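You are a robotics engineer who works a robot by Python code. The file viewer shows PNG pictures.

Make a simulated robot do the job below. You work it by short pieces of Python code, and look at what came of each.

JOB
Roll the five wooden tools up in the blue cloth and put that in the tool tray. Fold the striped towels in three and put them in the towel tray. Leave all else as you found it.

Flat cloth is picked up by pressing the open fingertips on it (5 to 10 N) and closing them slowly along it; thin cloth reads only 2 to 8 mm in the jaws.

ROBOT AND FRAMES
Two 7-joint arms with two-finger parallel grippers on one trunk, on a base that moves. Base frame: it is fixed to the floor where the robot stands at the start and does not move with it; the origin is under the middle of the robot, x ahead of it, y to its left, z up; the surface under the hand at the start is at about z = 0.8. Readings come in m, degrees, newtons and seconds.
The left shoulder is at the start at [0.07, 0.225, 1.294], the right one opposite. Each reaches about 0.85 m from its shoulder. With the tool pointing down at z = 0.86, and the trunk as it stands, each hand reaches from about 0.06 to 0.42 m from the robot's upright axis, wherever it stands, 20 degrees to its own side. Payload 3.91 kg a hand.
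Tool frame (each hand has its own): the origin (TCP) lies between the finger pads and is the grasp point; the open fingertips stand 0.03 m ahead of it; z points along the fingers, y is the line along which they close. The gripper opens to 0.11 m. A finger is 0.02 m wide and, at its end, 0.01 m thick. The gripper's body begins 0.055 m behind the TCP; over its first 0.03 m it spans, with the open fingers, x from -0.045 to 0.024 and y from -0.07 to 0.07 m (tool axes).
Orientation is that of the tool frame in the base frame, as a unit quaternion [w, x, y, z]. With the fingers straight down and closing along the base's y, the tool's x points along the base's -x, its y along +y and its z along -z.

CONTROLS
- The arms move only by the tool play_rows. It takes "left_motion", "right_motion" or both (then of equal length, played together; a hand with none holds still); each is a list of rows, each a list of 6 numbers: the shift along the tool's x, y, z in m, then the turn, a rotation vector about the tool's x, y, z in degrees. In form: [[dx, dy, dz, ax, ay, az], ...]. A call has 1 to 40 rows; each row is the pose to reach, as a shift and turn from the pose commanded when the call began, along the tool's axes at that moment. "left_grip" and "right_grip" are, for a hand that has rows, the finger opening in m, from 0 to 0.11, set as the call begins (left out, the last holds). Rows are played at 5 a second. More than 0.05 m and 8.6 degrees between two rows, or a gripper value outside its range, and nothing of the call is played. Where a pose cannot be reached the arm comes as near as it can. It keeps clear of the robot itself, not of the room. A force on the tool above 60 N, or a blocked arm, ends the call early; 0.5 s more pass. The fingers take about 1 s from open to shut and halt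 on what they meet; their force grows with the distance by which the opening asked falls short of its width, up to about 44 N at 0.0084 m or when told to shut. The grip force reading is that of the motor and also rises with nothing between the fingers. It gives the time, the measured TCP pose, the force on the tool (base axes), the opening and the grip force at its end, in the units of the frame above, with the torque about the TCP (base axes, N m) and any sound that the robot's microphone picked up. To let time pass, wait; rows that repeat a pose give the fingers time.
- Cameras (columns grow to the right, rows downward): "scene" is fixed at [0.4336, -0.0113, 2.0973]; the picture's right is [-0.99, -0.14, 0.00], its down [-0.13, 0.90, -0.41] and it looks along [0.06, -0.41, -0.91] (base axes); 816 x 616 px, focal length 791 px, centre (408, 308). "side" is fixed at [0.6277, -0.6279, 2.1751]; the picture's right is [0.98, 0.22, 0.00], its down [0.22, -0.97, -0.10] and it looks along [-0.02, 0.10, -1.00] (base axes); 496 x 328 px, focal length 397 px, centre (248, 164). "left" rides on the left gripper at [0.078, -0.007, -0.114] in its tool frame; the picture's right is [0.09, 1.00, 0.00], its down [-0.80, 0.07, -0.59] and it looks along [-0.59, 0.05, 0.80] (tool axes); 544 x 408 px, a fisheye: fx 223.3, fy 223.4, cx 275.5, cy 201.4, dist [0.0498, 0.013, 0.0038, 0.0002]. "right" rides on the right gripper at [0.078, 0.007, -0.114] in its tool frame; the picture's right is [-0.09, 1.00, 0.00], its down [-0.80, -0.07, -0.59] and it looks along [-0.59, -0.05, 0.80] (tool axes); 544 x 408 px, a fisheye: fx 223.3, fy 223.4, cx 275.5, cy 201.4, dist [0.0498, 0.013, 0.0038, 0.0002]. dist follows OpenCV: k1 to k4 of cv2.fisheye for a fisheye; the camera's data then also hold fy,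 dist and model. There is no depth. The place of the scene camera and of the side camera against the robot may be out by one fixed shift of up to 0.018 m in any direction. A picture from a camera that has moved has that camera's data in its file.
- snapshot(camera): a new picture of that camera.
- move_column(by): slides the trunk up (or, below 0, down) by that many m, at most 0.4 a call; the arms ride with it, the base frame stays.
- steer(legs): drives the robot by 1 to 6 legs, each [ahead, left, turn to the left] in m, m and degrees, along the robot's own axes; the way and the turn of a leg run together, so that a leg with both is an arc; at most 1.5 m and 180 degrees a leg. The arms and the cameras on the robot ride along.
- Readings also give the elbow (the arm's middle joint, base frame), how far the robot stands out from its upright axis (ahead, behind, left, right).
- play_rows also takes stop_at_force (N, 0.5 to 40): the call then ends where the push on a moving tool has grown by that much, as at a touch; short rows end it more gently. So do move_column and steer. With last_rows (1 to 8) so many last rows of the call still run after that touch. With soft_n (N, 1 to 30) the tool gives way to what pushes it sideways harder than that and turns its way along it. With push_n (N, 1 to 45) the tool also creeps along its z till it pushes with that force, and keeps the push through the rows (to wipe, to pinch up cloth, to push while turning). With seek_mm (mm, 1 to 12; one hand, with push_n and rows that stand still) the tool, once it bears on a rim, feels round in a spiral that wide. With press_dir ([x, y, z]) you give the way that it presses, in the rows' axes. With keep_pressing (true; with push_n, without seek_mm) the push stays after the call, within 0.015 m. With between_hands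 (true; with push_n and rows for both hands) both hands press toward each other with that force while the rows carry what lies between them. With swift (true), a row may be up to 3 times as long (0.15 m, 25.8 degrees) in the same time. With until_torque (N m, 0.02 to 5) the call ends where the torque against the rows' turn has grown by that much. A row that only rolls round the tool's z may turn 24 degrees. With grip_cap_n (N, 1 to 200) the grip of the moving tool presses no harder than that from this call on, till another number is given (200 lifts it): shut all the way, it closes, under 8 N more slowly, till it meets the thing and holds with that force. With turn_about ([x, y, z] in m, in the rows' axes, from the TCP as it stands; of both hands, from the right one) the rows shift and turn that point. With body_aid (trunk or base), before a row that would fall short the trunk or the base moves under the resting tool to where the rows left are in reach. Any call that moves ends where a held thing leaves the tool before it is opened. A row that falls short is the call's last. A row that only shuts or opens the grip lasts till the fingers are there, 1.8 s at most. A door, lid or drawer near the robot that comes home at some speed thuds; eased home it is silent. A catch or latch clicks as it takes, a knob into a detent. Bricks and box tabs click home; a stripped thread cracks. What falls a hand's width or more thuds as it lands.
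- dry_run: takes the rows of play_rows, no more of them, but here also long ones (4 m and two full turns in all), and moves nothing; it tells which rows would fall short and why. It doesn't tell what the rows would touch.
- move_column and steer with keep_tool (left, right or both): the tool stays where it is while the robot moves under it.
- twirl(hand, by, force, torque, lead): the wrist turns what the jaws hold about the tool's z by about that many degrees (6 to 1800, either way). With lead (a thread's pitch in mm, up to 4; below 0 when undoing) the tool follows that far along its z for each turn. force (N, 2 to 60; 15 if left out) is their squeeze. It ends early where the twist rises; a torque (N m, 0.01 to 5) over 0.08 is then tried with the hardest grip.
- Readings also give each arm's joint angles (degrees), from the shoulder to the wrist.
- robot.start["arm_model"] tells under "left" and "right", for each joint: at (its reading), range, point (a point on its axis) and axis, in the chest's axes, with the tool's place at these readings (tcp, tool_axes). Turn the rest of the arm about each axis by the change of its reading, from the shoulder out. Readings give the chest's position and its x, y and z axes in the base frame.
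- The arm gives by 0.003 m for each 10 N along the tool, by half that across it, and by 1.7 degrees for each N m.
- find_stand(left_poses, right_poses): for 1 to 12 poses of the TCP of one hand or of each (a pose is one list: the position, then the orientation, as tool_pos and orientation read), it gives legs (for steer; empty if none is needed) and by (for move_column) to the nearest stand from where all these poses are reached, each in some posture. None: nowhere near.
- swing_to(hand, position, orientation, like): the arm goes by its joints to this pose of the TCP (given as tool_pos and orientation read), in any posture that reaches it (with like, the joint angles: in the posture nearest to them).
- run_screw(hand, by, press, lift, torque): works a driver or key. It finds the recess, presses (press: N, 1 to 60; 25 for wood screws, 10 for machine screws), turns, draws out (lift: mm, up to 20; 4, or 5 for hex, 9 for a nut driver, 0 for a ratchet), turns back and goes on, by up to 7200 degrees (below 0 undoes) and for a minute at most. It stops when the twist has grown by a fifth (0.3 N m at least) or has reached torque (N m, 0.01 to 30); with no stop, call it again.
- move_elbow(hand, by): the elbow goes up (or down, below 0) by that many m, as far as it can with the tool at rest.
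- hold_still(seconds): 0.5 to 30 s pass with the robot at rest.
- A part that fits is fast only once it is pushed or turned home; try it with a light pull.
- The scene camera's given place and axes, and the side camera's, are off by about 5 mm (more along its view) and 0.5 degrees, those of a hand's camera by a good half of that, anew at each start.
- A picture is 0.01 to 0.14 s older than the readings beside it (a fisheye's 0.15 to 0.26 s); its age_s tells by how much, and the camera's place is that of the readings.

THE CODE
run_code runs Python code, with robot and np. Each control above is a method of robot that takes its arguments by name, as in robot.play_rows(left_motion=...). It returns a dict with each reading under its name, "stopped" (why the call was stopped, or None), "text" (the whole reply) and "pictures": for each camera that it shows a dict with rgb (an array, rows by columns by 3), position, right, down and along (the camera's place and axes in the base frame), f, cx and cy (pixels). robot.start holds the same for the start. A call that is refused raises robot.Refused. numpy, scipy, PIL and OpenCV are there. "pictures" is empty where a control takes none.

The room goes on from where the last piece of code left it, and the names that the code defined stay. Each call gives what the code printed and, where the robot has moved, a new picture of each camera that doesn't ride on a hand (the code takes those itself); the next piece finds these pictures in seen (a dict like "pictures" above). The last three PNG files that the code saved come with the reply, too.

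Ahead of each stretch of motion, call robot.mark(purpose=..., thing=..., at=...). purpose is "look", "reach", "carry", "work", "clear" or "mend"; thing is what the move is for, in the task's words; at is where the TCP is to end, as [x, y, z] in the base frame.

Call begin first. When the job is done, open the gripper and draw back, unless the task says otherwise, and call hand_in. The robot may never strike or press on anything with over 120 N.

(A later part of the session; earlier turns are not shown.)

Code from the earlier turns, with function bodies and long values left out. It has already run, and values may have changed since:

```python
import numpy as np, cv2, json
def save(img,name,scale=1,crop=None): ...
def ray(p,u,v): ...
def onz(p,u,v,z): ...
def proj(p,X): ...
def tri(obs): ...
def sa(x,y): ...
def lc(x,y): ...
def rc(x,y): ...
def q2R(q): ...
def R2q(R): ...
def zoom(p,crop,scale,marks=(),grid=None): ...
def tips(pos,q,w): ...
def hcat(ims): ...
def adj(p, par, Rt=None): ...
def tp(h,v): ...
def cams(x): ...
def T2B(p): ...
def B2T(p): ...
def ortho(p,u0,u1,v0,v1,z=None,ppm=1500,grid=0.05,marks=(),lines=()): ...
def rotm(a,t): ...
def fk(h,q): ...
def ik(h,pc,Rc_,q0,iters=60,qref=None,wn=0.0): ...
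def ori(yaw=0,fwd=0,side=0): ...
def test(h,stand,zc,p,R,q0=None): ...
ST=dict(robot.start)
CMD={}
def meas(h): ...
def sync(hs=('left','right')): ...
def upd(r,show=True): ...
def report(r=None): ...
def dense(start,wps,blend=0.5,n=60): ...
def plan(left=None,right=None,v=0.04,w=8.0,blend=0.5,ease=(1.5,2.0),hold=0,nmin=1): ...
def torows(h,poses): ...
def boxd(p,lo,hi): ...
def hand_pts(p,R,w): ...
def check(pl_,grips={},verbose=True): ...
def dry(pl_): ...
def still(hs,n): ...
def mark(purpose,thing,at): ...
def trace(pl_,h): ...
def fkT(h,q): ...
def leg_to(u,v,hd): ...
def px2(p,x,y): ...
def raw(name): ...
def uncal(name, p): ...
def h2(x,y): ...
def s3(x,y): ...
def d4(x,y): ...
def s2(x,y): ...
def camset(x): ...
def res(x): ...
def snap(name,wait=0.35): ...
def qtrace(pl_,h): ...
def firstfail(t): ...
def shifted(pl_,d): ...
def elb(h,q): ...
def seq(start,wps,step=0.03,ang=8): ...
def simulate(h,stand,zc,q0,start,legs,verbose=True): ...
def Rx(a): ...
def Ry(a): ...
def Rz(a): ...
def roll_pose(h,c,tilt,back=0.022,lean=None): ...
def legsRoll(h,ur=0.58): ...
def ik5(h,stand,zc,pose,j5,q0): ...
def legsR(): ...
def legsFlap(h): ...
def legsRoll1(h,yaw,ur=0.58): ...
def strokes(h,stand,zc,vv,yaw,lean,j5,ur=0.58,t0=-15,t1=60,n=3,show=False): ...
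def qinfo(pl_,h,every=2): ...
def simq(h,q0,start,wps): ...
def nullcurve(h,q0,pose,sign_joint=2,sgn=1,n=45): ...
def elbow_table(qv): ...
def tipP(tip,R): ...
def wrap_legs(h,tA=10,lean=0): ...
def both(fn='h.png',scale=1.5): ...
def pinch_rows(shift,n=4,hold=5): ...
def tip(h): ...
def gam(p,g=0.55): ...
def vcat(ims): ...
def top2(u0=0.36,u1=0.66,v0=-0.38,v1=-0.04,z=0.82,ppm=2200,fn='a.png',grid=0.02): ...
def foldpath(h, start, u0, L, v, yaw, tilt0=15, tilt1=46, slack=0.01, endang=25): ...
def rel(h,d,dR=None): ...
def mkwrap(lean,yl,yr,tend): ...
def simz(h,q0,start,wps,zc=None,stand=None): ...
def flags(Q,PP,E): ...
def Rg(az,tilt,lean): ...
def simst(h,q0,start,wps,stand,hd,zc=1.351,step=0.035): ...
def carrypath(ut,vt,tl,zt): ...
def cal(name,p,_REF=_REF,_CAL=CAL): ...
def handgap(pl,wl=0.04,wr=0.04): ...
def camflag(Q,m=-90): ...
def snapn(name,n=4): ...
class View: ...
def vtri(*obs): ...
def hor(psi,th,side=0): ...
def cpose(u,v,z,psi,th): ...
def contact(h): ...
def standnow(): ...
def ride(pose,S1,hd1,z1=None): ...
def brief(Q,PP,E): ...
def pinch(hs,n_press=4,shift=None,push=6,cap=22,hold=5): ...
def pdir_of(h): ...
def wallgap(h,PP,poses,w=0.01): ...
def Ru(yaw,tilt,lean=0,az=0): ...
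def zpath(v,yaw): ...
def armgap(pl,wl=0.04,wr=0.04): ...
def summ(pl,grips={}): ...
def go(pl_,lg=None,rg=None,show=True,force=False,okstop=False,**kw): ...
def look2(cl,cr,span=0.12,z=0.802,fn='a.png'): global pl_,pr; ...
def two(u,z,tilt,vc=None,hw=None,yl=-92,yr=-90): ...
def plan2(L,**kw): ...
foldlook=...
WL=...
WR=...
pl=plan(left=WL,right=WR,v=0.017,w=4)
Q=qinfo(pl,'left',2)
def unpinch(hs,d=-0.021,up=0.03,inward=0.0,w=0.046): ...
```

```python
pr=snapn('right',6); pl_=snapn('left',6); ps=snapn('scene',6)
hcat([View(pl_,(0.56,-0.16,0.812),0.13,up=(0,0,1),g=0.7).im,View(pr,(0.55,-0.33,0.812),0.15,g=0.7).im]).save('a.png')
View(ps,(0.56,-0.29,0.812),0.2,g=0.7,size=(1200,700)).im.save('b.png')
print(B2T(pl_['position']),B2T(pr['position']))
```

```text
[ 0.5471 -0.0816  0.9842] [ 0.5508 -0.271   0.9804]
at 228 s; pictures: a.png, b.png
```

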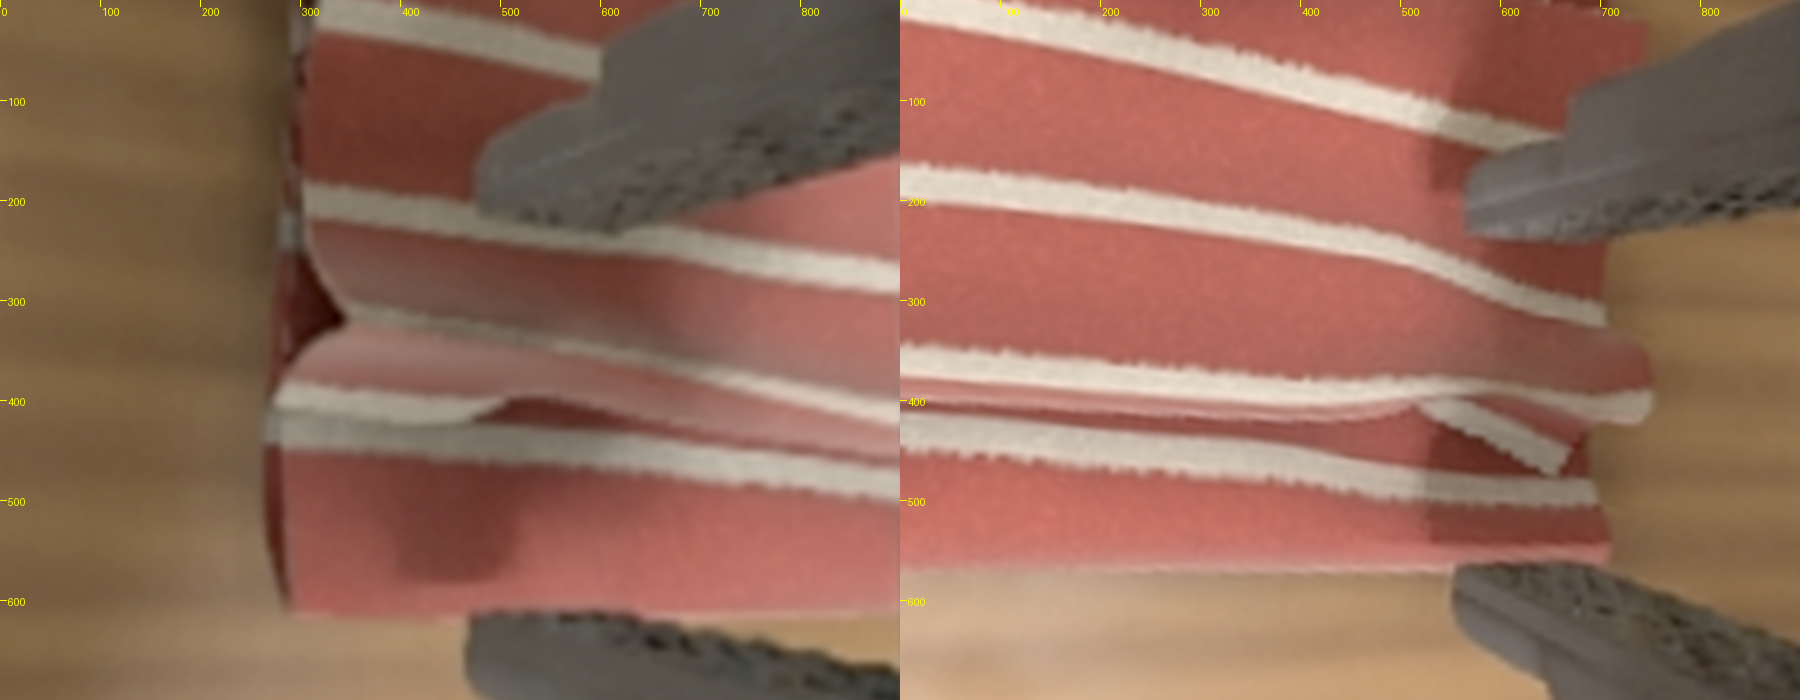

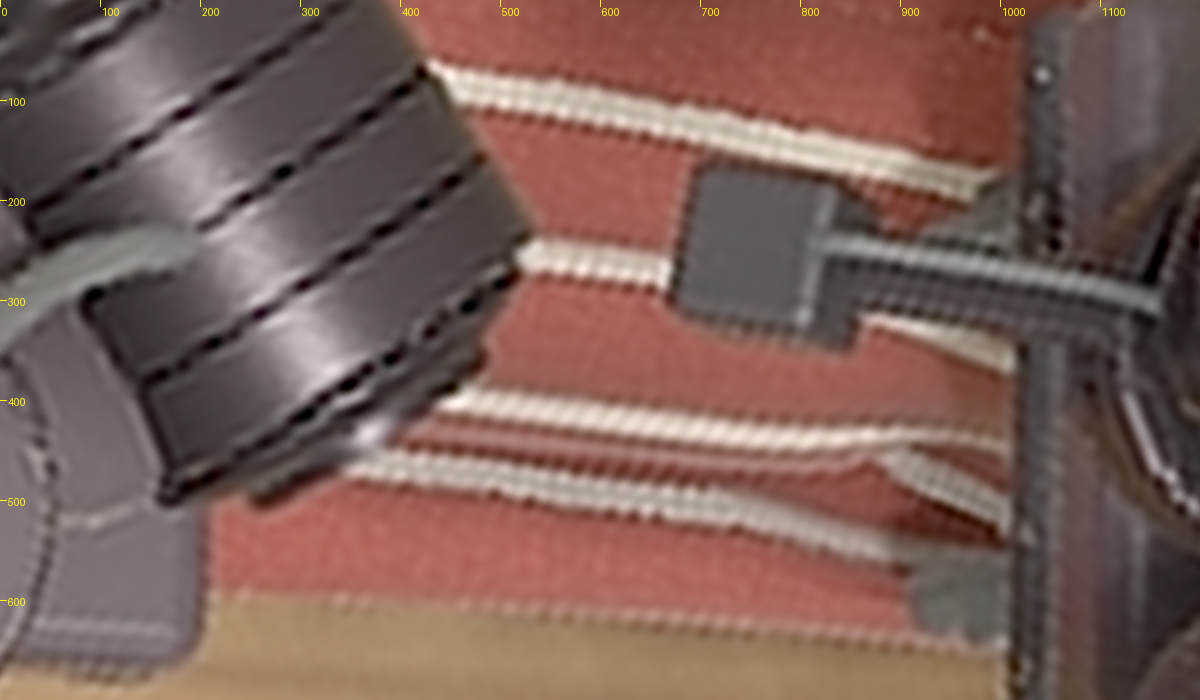

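```python
import inspect
from PIL import Image
ps=snapn('scene',3); pd=snapn('side',3); pl_=snapn('left',2); pr_=snapn('right',2)
Image.fromarray(ps['rgb']).resize((1224,924),Image.LANCZOS).save('a.png')
Image.fromarray(pd['rgb']).resize((1240,820),Image.LANCZOS).save('b.png')
Image.fromarray(np.hstack([pl_['rgb'],pr_['rgb']])).resize((1632,612),Image.LANCZOS).save('c.png')
```

```text
at 228 s; pictures: a.png, b.png, c.png
```

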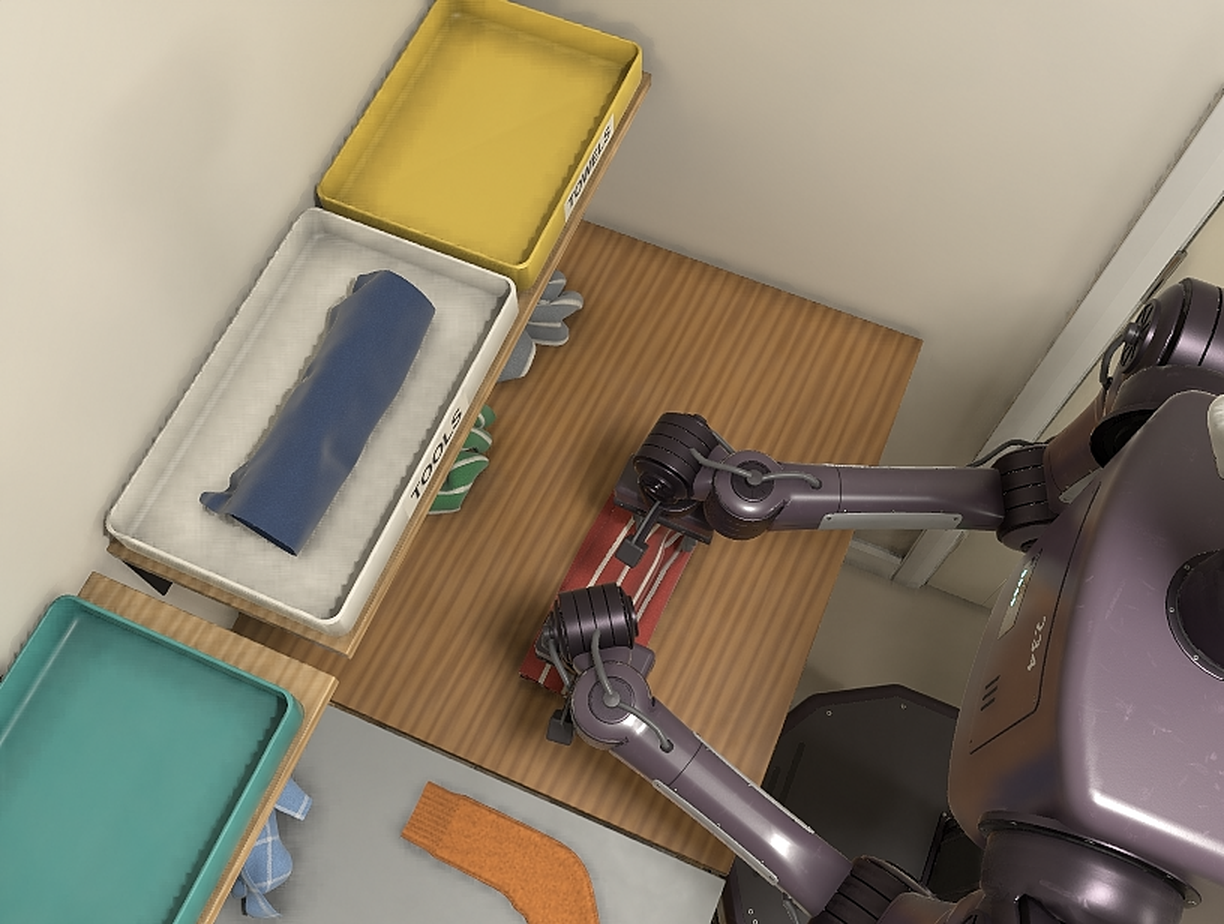

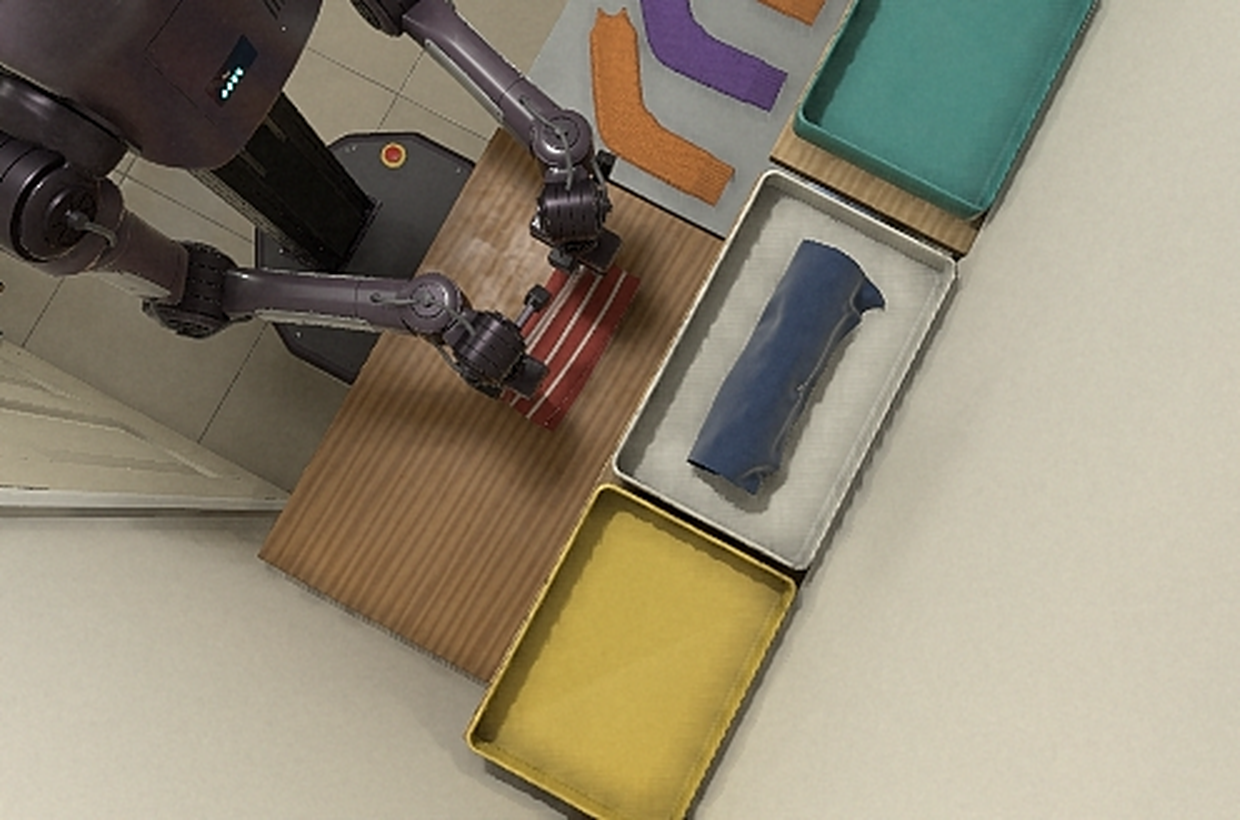

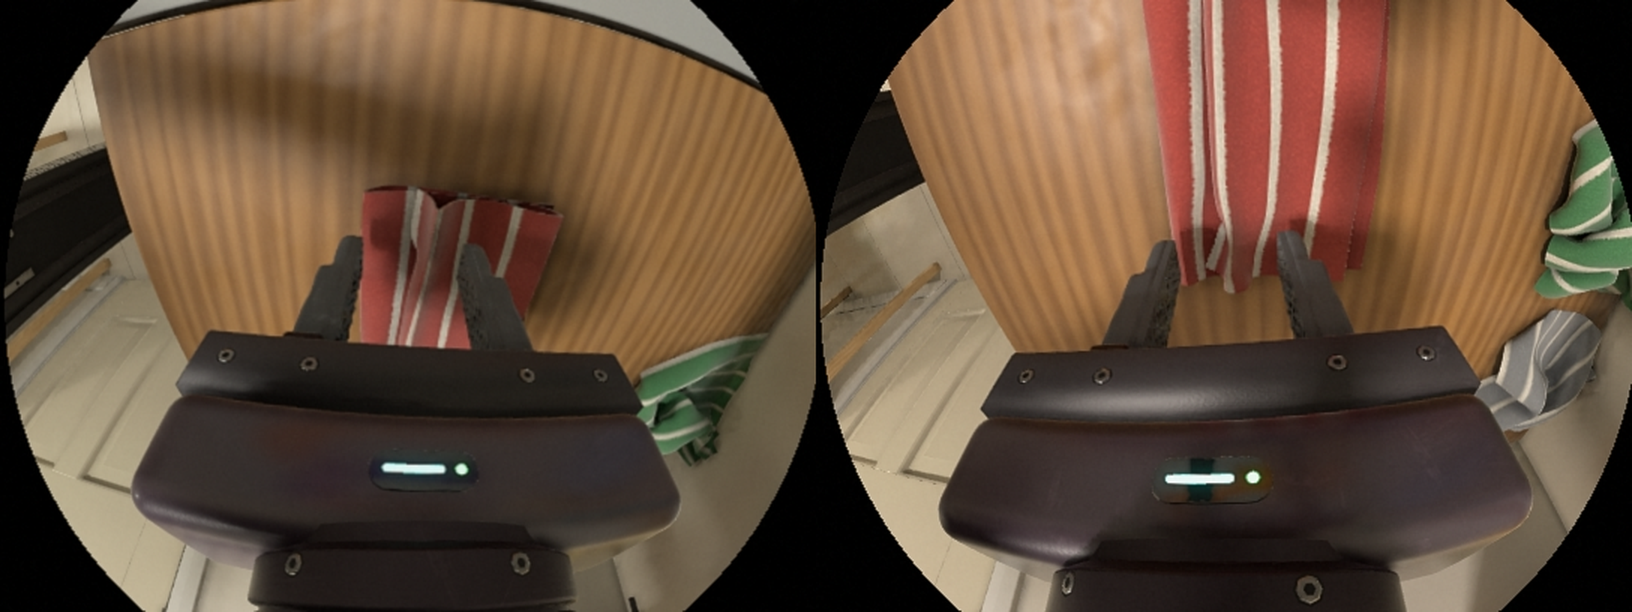

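```python
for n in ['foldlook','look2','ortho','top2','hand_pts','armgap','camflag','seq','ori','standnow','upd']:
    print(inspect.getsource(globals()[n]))
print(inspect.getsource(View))
foldlook(0.46,0.70,-0.42,-0.10,z=0.805)
```

```text
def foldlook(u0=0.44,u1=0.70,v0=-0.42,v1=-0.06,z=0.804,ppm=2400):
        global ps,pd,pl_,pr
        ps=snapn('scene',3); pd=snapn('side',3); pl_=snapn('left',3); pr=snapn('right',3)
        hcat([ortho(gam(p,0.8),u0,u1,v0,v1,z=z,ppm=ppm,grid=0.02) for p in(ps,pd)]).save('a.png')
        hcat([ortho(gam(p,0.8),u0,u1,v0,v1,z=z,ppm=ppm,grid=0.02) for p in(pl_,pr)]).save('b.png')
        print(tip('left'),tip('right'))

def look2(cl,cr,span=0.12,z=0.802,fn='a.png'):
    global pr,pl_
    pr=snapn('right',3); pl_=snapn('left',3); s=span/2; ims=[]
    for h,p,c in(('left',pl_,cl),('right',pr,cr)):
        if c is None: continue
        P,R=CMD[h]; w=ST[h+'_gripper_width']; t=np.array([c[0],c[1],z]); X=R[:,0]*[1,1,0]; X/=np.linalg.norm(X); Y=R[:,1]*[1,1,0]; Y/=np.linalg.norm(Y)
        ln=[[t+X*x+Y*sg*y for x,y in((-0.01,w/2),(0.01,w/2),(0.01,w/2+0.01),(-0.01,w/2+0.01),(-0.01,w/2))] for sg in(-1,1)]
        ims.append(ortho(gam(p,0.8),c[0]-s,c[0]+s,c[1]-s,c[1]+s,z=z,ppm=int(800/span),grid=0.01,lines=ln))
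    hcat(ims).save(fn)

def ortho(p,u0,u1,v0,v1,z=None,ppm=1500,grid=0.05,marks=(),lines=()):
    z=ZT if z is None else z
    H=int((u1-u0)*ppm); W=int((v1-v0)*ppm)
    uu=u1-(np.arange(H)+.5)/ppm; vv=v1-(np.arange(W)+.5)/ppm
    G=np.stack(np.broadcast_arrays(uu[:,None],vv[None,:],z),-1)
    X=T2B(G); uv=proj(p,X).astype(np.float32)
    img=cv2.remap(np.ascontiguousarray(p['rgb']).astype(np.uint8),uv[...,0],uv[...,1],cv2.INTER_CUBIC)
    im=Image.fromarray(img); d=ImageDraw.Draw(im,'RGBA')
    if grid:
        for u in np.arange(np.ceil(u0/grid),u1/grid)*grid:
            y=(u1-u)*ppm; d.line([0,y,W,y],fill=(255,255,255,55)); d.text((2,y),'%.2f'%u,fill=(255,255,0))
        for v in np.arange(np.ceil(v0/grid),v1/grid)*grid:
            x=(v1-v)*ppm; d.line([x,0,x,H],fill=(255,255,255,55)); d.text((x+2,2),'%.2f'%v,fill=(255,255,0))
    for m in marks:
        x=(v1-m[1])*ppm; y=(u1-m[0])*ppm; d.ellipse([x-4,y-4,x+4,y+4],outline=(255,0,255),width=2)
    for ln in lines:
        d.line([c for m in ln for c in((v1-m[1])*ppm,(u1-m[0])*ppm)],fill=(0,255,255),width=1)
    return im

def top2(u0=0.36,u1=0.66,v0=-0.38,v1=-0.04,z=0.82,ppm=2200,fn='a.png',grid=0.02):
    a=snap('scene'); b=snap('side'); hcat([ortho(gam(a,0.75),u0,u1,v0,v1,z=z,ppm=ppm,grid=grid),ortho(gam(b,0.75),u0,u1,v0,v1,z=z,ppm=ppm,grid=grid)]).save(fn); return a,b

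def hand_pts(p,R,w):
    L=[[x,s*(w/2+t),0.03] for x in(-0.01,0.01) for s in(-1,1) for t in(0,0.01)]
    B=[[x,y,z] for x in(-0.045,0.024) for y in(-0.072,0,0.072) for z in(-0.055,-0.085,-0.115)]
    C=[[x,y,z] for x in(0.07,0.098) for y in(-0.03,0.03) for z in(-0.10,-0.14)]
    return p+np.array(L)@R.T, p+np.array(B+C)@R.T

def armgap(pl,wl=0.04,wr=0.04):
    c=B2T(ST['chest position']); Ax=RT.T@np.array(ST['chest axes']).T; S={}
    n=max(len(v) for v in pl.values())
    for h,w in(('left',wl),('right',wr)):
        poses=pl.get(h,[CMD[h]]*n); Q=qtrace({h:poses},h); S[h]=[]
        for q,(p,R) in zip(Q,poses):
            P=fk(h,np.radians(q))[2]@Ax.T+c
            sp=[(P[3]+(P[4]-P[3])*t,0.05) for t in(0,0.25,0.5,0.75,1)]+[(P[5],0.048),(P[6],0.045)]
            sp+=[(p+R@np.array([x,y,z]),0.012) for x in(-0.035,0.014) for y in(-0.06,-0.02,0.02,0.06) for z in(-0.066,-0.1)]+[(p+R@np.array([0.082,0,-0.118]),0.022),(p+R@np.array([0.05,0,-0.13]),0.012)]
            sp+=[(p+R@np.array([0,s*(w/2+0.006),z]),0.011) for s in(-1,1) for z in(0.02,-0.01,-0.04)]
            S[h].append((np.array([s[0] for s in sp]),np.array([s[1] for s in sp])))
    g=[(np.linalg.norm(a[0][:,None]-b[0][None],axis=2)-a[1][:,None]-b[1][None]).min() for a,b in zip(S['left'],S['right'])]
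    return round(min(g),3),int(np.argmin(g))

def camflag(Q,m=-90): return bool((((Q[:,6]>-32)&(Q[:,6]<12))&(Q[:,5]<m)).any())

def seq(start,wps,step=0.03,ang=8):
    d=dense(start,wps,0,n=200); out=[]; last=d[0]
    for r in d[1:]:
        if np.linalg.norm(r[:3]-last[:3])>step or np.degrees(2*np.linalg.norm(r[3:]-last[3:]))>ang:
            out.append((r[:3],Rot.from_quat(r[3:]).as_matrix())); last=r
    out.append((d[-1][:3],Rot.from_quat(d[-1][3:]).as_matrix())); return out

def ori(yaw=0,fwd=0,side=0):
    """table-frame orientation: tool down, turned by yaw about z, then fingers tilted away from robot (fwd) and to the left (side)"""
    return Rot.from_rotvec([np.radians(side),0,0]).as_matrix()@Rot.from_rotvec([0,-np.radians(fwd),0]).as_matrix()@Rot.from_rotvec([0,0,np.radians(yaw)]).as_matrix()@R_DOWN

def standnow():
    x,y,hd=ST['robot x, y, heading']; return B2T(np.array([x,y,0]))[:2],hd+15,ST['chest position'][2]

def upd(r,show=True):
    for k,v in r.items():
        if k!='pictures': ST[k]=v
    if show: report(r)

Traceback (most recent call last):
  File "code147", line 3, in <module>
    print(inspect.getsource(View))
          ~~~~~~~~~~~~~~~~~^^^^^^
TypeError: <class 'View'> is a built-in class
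at 228 s; pictures: none, as the robot has not moved
```

```python
foldlook(0.48,0.68,-0.42,-0.10,z=0.805)
hcat([ortho(gam(p,1.0),0.70,0.98,-0.74,-0.39,z=1.121,ppm=2200,grid=0.02) for p in(ps,pd)]).save('c.png')
```

```text
[ 0.5495 -0.162   0.841 ] [ 0.5435 -0.345   0.841 ]
at 228 s; pictures: a.png, b.png, c.png
```

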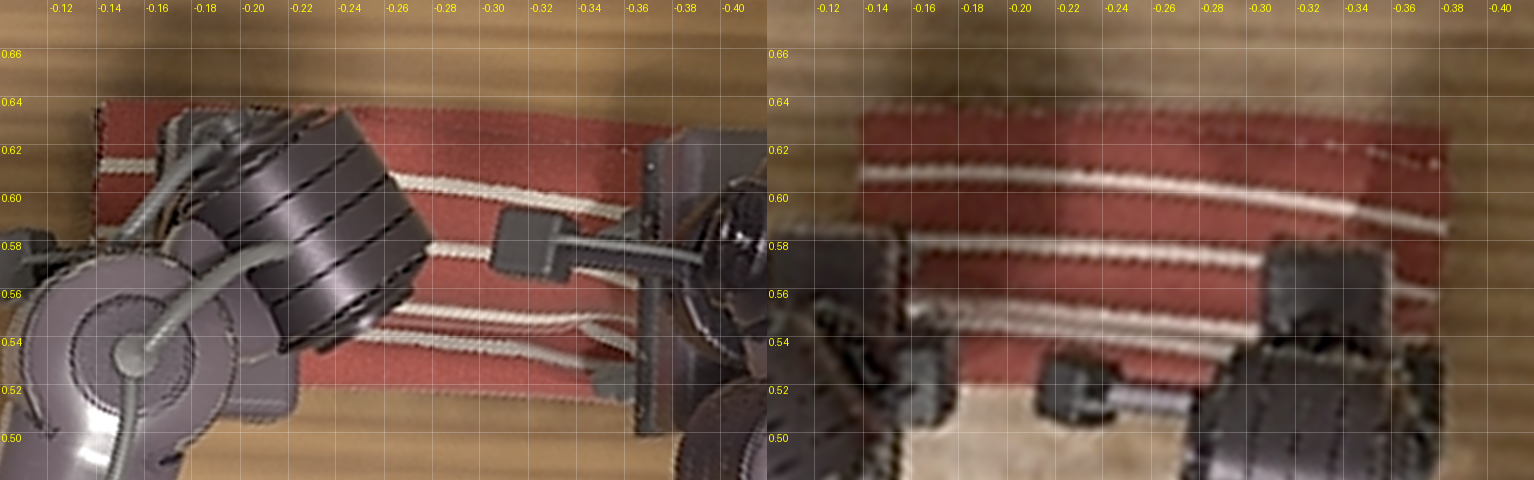

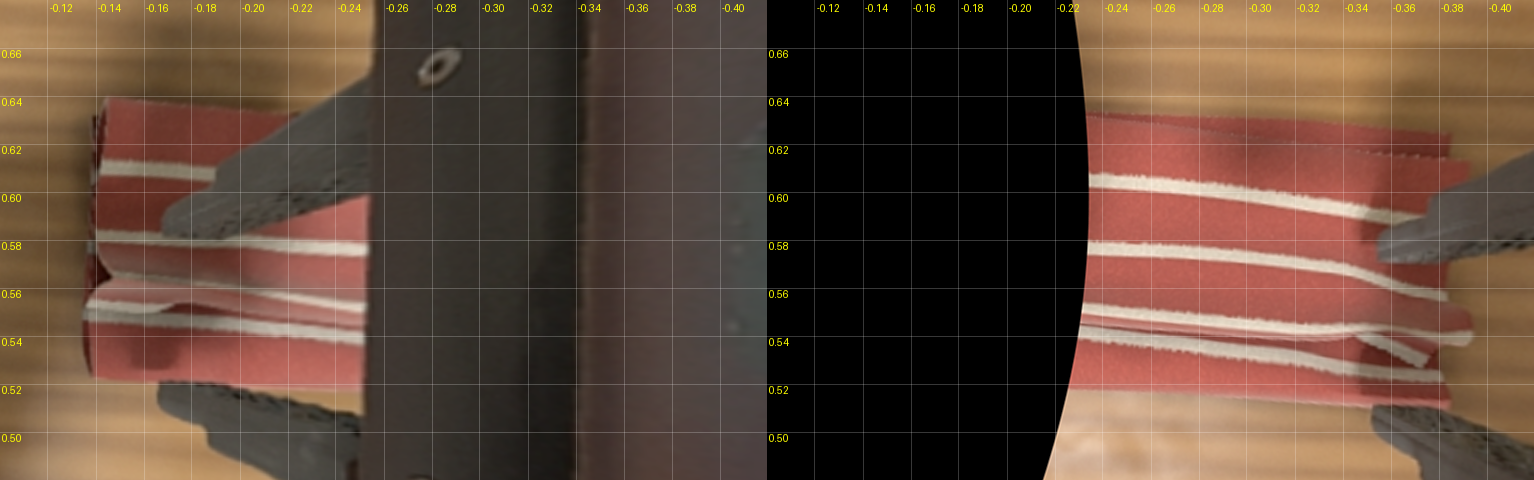

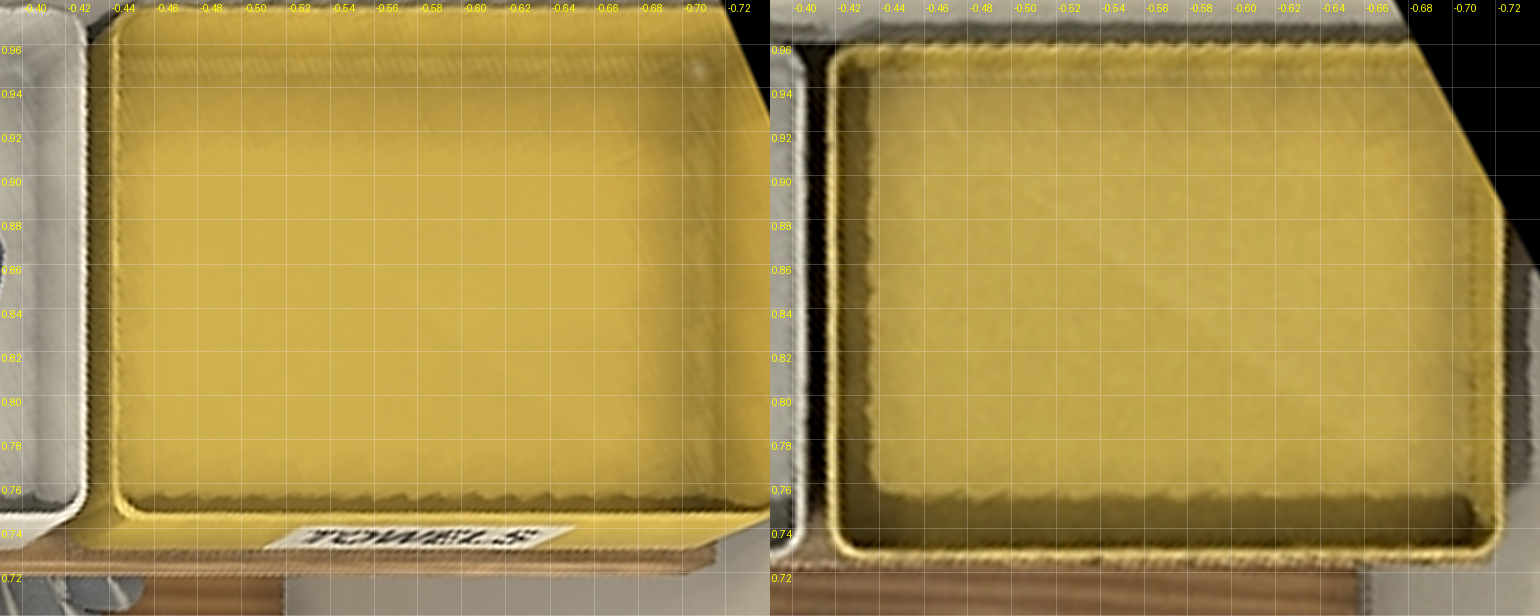

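```python
def qn(h): return np.array(ST[h+'_joint angles'])
def trayposes(h,v,yaw,tilt,az,lean=0,du=0,z0=1.12):
    P=[(0.70,z0+0.18),(0.765,z0+0.135),(0.768,z0+0.095),(0.81,z0+0.07),(0.875,z0+0.03),(0.86,z0+0.10)]
    return [tipP((u+du,v,z),Ru(yaw,tilt,lean,az)) for u,z in P]
for stand,hd in [((0.19,-0.36),-12),((0.19,-0.33),-12),((0.21,-0.36),-8),((0.21,-0.33),-15),((0.22,-0.37),0),((0.20,-0.30),-20),((0.24,-0.37),-10)]:
  for tilt in (30,40):
    out=[]
    for h,v,vt,yaw,az in (('left',-0.166,-0.474,-92,0),('right',-0.342,-0.650,-90,0)):
        # lift at the table stand
        s0,h0,z0=standnow()
        lift=[tipP((0.60,v,0.95),Ru(yaw,15)),tipP((0.60,v,1.21),Ru(yaw,tilt+8))]
        Q0,PP0,E0=simst(h,qn(h),CMD[h],lift,s0,h0,z0)
        st=ride(lift[-1],stand,hd,1.44)
        W=trayposes(h,vt,yaw,tilt,az)
        Q,PP,E=simst(h,Q0[-1],st,W,stand,hd,1.44)
        out.append(f"   {h[0]} {brief(Q,PP,E)} wall {wallgap(h,PP,W):.3f} | lift {brief(Q0,PP0,E0)}")
    print(stand,hd,tilt); print('\n'.join(out))
```

```text
(0.19, -0.36) -12 30
   l [ 48.  -5. -31.  76.  -2. -97. -49.] J2>-5 J6>-115 |J5|<9 J4>74 ev -0.24 sh 0.102 E0.019 wall 0.211 | lift [  29.    6.  -36.  128.    0. -115.  -55.] J2>-10 J6>-115 |J5|<40 J4>92 ev -0.05 sh 0.120 E0.007
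   r [ 43.  -7.  -2.  78.   1. -92.  82.] J2>-7 J6>-115 |J5|<1 J4>72 ev -0.62 sh 0.092 E0.007 wall 0.035 | lift [  21.    6.  -20.  134.    0. -115.  111.] J2>4 J6>-115 |J5|<32 J4>99 ev -0.53 sh 0.121 E0.003
(0.19, -0.36) -12 40
   l [ 46.   2. -40.  83.  -1. -92. -42.] J2>2 J6>-115 |J5|<2 J4>81 ev -0.20 sh 0.086 E0.006 wall 0.211 | lift [  21.   -3.  -26.  130.  -42. -112.  -30.] J2>-5 J6>-112 |J5|<42 J4>92 ev -0.02 sh 0.120 CAM
   r [ 38. -12.  -2.  85.  32. -82.  51.] J2>-16 J6>-109 |J5|<34 J4>79 ev -0.71 sh 0.076 wall -0.031 | lift [  26.   29.  -37.  139.   28. -106.  108.] J2>4 J6>-106 |J5|<33 J4>99 ev -0.57 sh 0.121
(0.19, -0.33) -12 30
   l [ 51.  -8. -35.  70.   8. -96. -54.] J2>-8 J6>-115 |J5|<11 J4>64 ev -0.23 sh 0.093 E0.017 wall 0.211 | lift [  29.    6.  -36.  128.    0. -115.  -55.] J2>-10 J6>-115 |J5|<40 J4>92 ev -0.05 sh 0.120 E0.007
   r [ 44.  -6.   1.  77.   6. -92.  74.] J2>-6 J6>-115 |J5|<6 J4>75 ev -0.59 sh 0.106 E0.007 wall 0.035 | lift [  21.    6.  -20.  134.    0. -115.  111.] J2>4 J6>-115 |J5|<32 J4>99 ev -0.53 sh 0.121 E0.003
(0.19, -0.33) -12 40
   l [ 49.  -1. -42.  77.  -2. -91. -39.] J2>-1 J6>-115 |J5|<28 J4>72 ev -0.19 sh 0.077 E0.004 CAM wall 0.211 | lift [  21.   -3.  -26.  130.  -42. -112.  -30.] J2>-5 J6>-112 |J5|<42 J4>92 ev -0.02 sh 0.120 CAM
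   r [ 39. -12.   3.  83.  32. -82.  46.] J2>-16 J6>-110 |J5|<35 J4>81 ev -0.68 sh 0.089 wall -0.008 | lift [  26.   29.  -37.  139.   28. -106.  108.] J2>4 J6>-106 |J5|<33 J4>99 ev -0.57 sh 0.121
(0.21, -0.36) -8 30
   l [ 48.  -9. -34.  76.  -1. -98. -49.] J2>-9 J6>-115 |J5|<10 J4>69 ev -0.23 sh 0.091 E0.019 wall 0.211 | lift [  29.    6.  -36.  128.    0. -115.  -55.] J2>-10 J6>-115 |J5|<40 J4>92 ev -0.05 sh 0.120 E0.007
   r [ 38.  -4.   4.  88.  -7. -96.  87.] J2>-8 J6>-115 |J5|<9 J4>86 ev -0.62 sh 0.099 E0.011 wall 0.035 | lift [  21.    6.  -20.  134.    0. -115.  111.] J2>4 J6>-115 |J5|<32 J4>99 ev -0.53 sh 0.121 E0.003
(0.21, -0.36) -8 40
   l [ 46.  -1. -44.  82.  -3. -92. -40.] J2>-1 J6>-115 |J5|<23 J4>76 ev -0.20 sh 0.074 E0.006 CAM wall 0.211 | lift [  21.   -3.  -26.  130.  -42. -112.  -30.] J2>-5 J6>-112 |J5|<42 J4>92 ev -0.02 sh 0.120 CAM
   r [ 33.  -7.  -2.  94.  37. -86.  48.] J2>-14 J6>-111 |J5|<38 J4>91 ev -0.71 sh 0.083 wall -0.037 | lift [  26.   29.  -37.  139.   28. -106.  108.] J2>4 J6>-106 |J5|<33 J4>99 ev -0.57 sh 0.121
(0.21, -0.33) -15 30
   l [  47.   -4.  -32.   79.   -2. -100.  -45.] J2>-4 J6>-115 |J5|<9 J4>77 ev -0.22 sh 0.104 E0.027 wall 0.211 | lift [  29.    6.  -36.  128.    0. -115.  -55.] J2>-10 J6>-115 |J5|<40 J4>92 ev -0.05 sh 0.120 E0.007
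   r [ 43.  -8.  -0.  79.   1. -93.  78.] J2>-8 J6>-115 |J5|<1 J4>74 ev -0.59 sh 0.092 E0.007 wall 0.035 | lift [  21.    6.  -20.  134.    0. -115.  111.] J2>4 J6>-115 |J5|<32 J4>99 ev -0.53 sh 0.121 E0.003
(0.21, -0.33) -15 40
   l [ 46.   3. -42.  85.  -2. -95. -37.] J2>3 J6>-115 |J5|<12 J4>83 ev -0.19 sh 0.088 E0.015 CAM wall 0.211 | lift [  21.   -3.  -26.  130.  -42. -112.  -30.] J2>-5 J6>-112 |J5|<42 J4>92 ev -0.02 sh 0.120 CAM
   r [ 37. -14.  -0.  85.  33. -83.  46.] J2>-18 J6>-109 |J5|<35 J4>80 ev -0.68 sh 0.076 wall -0.003 | lift [  26.   29.  -37.  139.   28. -106.  108.] J2>4 J6>-106 |J5|<33 J4>99 ev -0.57 sh 0.121
(0.22, -0.37) 0 30
   l [ 49. -16. -38.  70.  -2. -95. -49.] J2>-16 J6>-115 |J5|<10 J4>68 ev -0.24 sh 0.105 E0.016 wall 0.211 | lift [  29.    6.  -36.  128.    0. -115.  -55.] J2>-10 J6>-115 |J5|<40 J4>92 ev -0.05 sh 0.120 E0.007
   r [  31.   -1.   11.   99.   -7. -100.   86.] J2>-6 J6>-115 |J5|<10 J4>97 ev -0.61 sh 0.105 E0.019 wall 0.035 | lift [  21.    6.  -20.  134.    0. -115.  111.] J2>4 J6>-115 |J5|<32 J4>99 ev -0.53 sh 0.121 E0.003
(0.22, -0.37) 0 40
   l [ 48.  -9. -48.  77.  -3. -89. -41.] J2>-9 J6>-115 |J5|<39 J4>75 ev -0.20 sh 0.088 E0.004 CAM wall 0.211 | lift [  21.   -3.  -26.  130.  -42. -112.  -30.] J2>-5 J6>-112 |J5|<42 J4>92 ev -0.02 sh 0.120 CAM
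   r [ 26.  -0.   2. 104.  38. -91.  50.] J2>-8 J6>-115 |J5|<38 J4>102 ev -0.72 sh 0.088 wall -0.047 | lift [  26.   29.  -37.  139.   28. -106.  108.] J2>4 J6>-106 |J5|<33 J4>99 ev -0.57 sh 0.121
(0.2, -0.3) -20 30
   l [  48.   -2.  -31.   77.   -2. -100.  -43.] J2>-2 J6>-115 |J5|<11 J4>75 ev -0.21 sh 0.107 E0.022 wall 0.211 | lift [  29.    6.  -36.  128.    0. -115.  -55.] J2>-10 J6>-115 |J5|<40 J4>92 ev -0.05 sh 0.120 E0.007
   r [ 49. -11.   0.  68.   1. -88.  75.] J2>-11 J6>-115 |J5|<1 J4>66 ev -0.57 sh 0.105 E0.002 wall 0.035 | lift [  21.    6.  -20.  134.    0. -115.  111.] J2>4 J6>-115 |J5|<32 J4>99 ev -0.53 sh 0.121 E0.003
(0.2, -0.3) -20 40
   l [ 47.   5. -39.  83.  -8. -95. -31.] J2>4 J6>-115 |J5|<8 J4>81 ev -0.18 sh 0.091 E0.012 CAM wall 0.211 | lift [  21.   -3.  -26.  130.  -42. -112.  -30.] J2>-5 J6>-112 |J5|<42 J4>92 ev -0.02 sh 0.120 CAM
   r [ 43. -18.   3.  76.  28. -79.  45.] J2>-20 J6>-108 |J5|<33 J4>73 ev -0.65 sh 0.088 wall 0.022 | lift [  26.   29.  -37.  139.   28. -106.  108.] J2>4 J6>-106 |J5|<33 J4>99 ev -0.57 sh 0.121
(0.24, -0.37) -10 30
   l [  42.   -5.  -33.   87.   -7. -103.  -43.] J2>-5 J6>-115 |J5|<12 J4>85 ev -0.23 sh 0.098 E0.030 wall 0.211 | lift [  29.    6.  -36.  128.    0. -115.  -55.] J2>-10 J6>-115 |J5|<40 J4>92 ev -0.05 sh 0.120 E0.007
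   r [ 34.  -5.  -1.  94.   1. -98.  82.] J2>-9 J6>-115 |J5|<7 J4>93 ev -0.62 sh 0.104 E0.018 wall 0.035 | lift [  21.    6.  -20.  134.    0. -115.  111.] J2>4 J6>-115 |J5|<32 J4>99 ev -0.53 sh 0.121 E0.003
(0.24, -0.37) -10 40
   l [ 42.   3. -42.  92.  -8. -97. -35.] J2>3 J6>-115 |J5|<8 J4>91 ev -0.19 sh 0.087 E0.020 CAM wall 0.211 | lift [  21.   -3.  -26.  130.  -42. -112.  -30.] J2>-5 J6>-112 |J5|<42 J4>92 ev -0.02 sh 0.120 CAM
   r [ 29.  -6.  -7.  99.  38. -89.  50.] J2>-12 J6>-114 |J5|<39 J4>97 ev -0.72 sh 0.088 wall -0.045 | lift [  26.   29.  -37.  139.   28. -106.  108.] J2>4 J6>-106 |J5|<33 J4>99 ev -0.57 sh 0.121
at 228 s; pictures: none, as the robot has not moved
```

```python
def j2pen(h,Q):
    lim=np.interp(Q[:,0],[20,40],[-6,-12]); return max(0,(lim-Q[:,1]).max())
def campen(Q):
    d=np.minimum(np.minimum(Q[:,6]+36,16-Q[:,6]),-86-Q[:,5]); return max(0,d.max())
def carry_eval(stand,hd,tH,tT,tE,yl,yr,ll,lr,q0=None,start=None,verbose=False,z0=1.12,vL=-0.476,vR=-0.652,uE=0.875,zc=1.44):
    s0,h0,zc0=standnow(); pen=0; res={}
    for h,vt,yaw,ln in (('left',vL,yl,ll),('right',vR,yr,lr)):
        st=CMD[h] if start is None else start[h]; q=qn(h) if q0 is None else q0[h]
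        v0=st[0][1]
        # pose at the table stand that rides to above the tray
        Rh=Rz(h0-hd); hov=tipP((0.755,vt+0.02,1.305),Ru(yaw,tH,ln))
        top=(np.array([s0[0],s0[1],zc0-zc])+Rh@(hov[0]-np.array([stand[0],stand[1],0])),Rh@hov[1])
        tp=top[0]+top[1][:,2]*0.03
        sh=min(0,0.682-max(tp[0],tp[0]+(0.035 if h=='left' else -0.0)*0))
        lift=[tipP((0.61,v0*0.8+tp[1]*0.2,0.93),Ru(yaw*0.5-46,tH*0.3,ln*0.3)),tipP((min(0.66,tp[0]),v0*0.3+tp[1]*0.7,1.08),Ru(yaw,tH*0.7,ln*0.7,(h0-hd)*0.7)),top]
        Q0,PP0,E0=simst(h,q,st,lift,s0,h0,zc0)
        W=[tipP((0.765,vt,z0+0.135),Ru(yaw,tH*0.5+tT*0.5,ln)),tipP((0.768,vt,z0+0.095),Ru(yaw,tT,ln)),tipP((0.81,vt,z0+0.07),Ru(yaw,(tT+tE)/2,ln)),tipP((uE,vt,z0+0.03),Ru(yaw,tE,ln)),tipP((uE-0.01,vt,z0+0.10),Ru(yaw,tT,ln))]
        Q,PP,E=simst(h,Q0[-1],hov,W,stand,hd,zc)
        QQ=np.vstack([Q0,Q]); wg=wallgap(h,PP,W+[hov]); eg=PP[:,3,1].min()-0.06+0.735
        pen+=300*max(E,E0)+max(0,-110-QQ[:,5].min())*0.5+j2pen(h,QQ)+campen(QQ)+300*max(0,0.06-eg)+300*max(0,0.03-wg)+300*max(0,tp[0]-0.69)+0.02*np.abs(np.diff(QQ,axis=0)).sum()/7
        res[h]=(lift,hov,W)
        if verbose: print(h,'top',tp.round(3),'lift',brief(Q0,PP0,E0),'\n    tray',brief(Q,PP,E),'wall %.3f'%wg)
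    return pen,res
import time
rng=np.random.default_rng(0)
x=np.array([0.20,-0.36,-10,54,44,35,-100,-90,0,0.]); sg=np.array([0.015,0.015,3,3,3,3,4,4,4,4])
lo=np.array([0.15,-0.385,-20,40,35,30,-108,-100,-14,-14]); hi=np.array([0.24,-0.30,0,65,52,42,-85,-80,14,14])
f=lambda x:carry_eval((x[0],x[1]),*x[2:])[0]+0.03*(abs(x[6]+90)+abs(x[7]+90)+abs(x[8])+abs(x[9]))+0.05*abs(x[8]-x[9])
t0=time.time(); best=f(x); n=0
while time.time()-t0<50:
    y=np.clip(x+sg*rng.normal(size=10)*(rng.random(10)<0.4),lo,hi); c=f(y); n+=1
    if c<best: best,x=c,y
print(n,best,x.round(3)); carry_eval((x[0],x[1]),*x[2:],verbose=True); XB=x.copy()
```

```text
761 3.7389023626020745 [   0.187   -0.381    0.      63.15    49.608   42.    -106.888  -90.254  -14.      -5.075]
left top [ 0.677 -0.29   1.215] lift [ 49.  16. -56. 113. -28. -80. -22.] J2>-3 J6>-93 |J5|<41 J4>91 ev -0.01 sh 0.121 
    tray [ 50.   3. -47.  80. -30. -65. -30.] J2>2 J6>-78 |J5|<33 J4>77 ev -0.16 sh 0.081 wall 0.217
right top [ 0.677 -0.466  1.215] lift [  7.   8.  -7. 133.  28. -76.  74.] J2>5 J6>-94 |J5|<32 J4>99 ev -0.50 sh 0.121 
    tray [ 23.  -1.   1. 102.  21. -75.  69.] J2>-1 J6>-79 |J5|<24 J4>99 ev -0.61 sh 0.084 wall 0.045
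at 228 s; pictures: none, as the robot has not moved
```

```python
print(ST['stands out'])
hcat([ortho(gam(pd,0.9),-0.2,0.6,-0.95,-0.45,z=1.0,ppm=1000,grid=0.1),ortho(gam(ps,0.9),-0.2,0.6,-0.95,-0.45,z=1.0,ppm=1000,grid=0.1)]).save('a.png')
pr=snapn('right',3)
V=View(pr,(0.1,-0.75,0.9),span=1.0,size=(900,700)); V.im.save('b.png')
RLp=Ru(-99,0); RRp=Ru(-93,0)
pl=plan(left=[tipP((0.600,-0.166,0.838),RLp),tipP((0.606,-0.166,0.812),RLp)],right=[tipP((0.585,-0.342,0.838),RRp),tipP((0.590,-0.342,0.812),RRp)],v=0.03)
summ(pl,{'left':0.04,'right':0.04})
```

```text
[0.5, 0.26, 0.28, 0.29]
 check left 4 rows {'shelf': 0.079, 'wall': 0.508, 'back': 0.279, 'body_z': 0.097, 'tip_z': 0.012, 'err': 0.0} q_end [ 19.  -4. -19.  67. -38. -86. -42.]
 check right 4 rows {'shelf': 0.094, 'wall': 0.235, 'back': 0.297, 'body_z': 0.097, 'tip_z': 0.012, 'err': 0.0} q_end [  9.  -3. -17.  79.  28. -89.  82.]
     left minJ2 -6 (J1 15) minJ6 -94 |J5| 39 |J3| 19 J4 67-83 J7 -42..-38 elbv -0.020 
     right minJ2 -3 (J1 9) minJ6 -95 |J5| 30 |J3| 21 J4 79-92 J7 82..83 elbv -0.435 
     gap (np.float64(0.029), 2)
at 228 s; pictures: a.png, b.png
```

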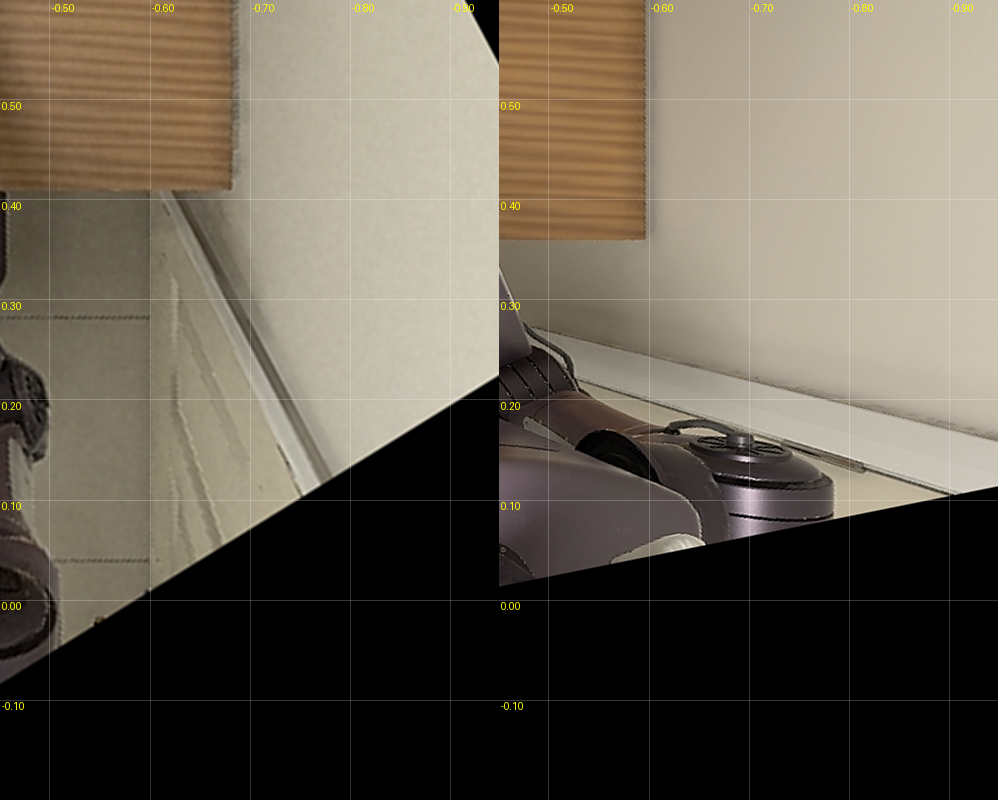

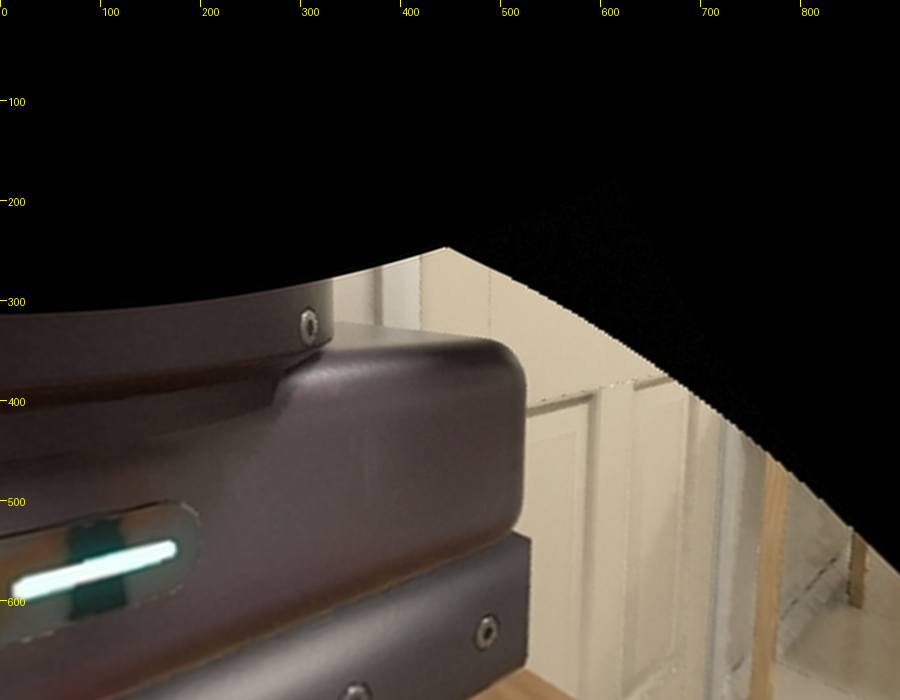

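```python
mark('reach','red striped towel',(0.598,-0.254,0.836))
go(pl,lg=0.040,rg=0.040,show=False)
r=pinch(['left','right'],push=7,cap=22,hold=6)
foldlook(0.48,0.68,-0.42,-0.10,z=0.805)
Image.fromarray(np.hstack([pl_['rgb'][60:300,130:420],pr['rgb'][60:300,130:420]])).resize((1740,720),Image.LANCZOS).save('c.png')
```

```text
contact {'left': array([ 0.6094, -0.1556,  0.8044]), 'right': array([ 0.5927, -0.3322,  0.8034])} {'left': [-1.1, 0.4, 2.5], 'right': [0.2, 2.0, 1.3]}
l p [ 0.6086 -0.1664  0.8326] z [ 0.  0. -1.] y [ 0.99 -0.15  0.  ] F [-3.2  3.6  7.6] w 0.005 gf 21.4 q [ 20  -3 -20  65 -37 -84 -42] elb [ 0.3  -0.01  1.08]
r p [ 0.5926 -0.3419  0.8329] z [ 0.01 -0.   -1.  ] y [ 1.   -0.05  0.01] F [ 2.  -1.2  7.1] w 0.0022 gf 22.5 q [  9  -4 -17  78  28 -87  82] elb [ 0.24 -0.41  1.06]
t 235.5 chest [ 0.111 -0.213  1.35 ]
   left_mean force : [-1.6, 3.7, 6.51]
   right_mean force : [2.16, -0.95, 7.28]
   left joints allow a turn about the tool's z of : [240.0, -100.0]
   right joints allow a turn about the tool's z of : [50.0, -360.0]
   stops so far : 1
[ 0.6087 -0.1662  0.8026] [ 0.5928 -0.342   0.8029]
at 236 s; pictures: scene, side, a.png, b.png, c.png
```

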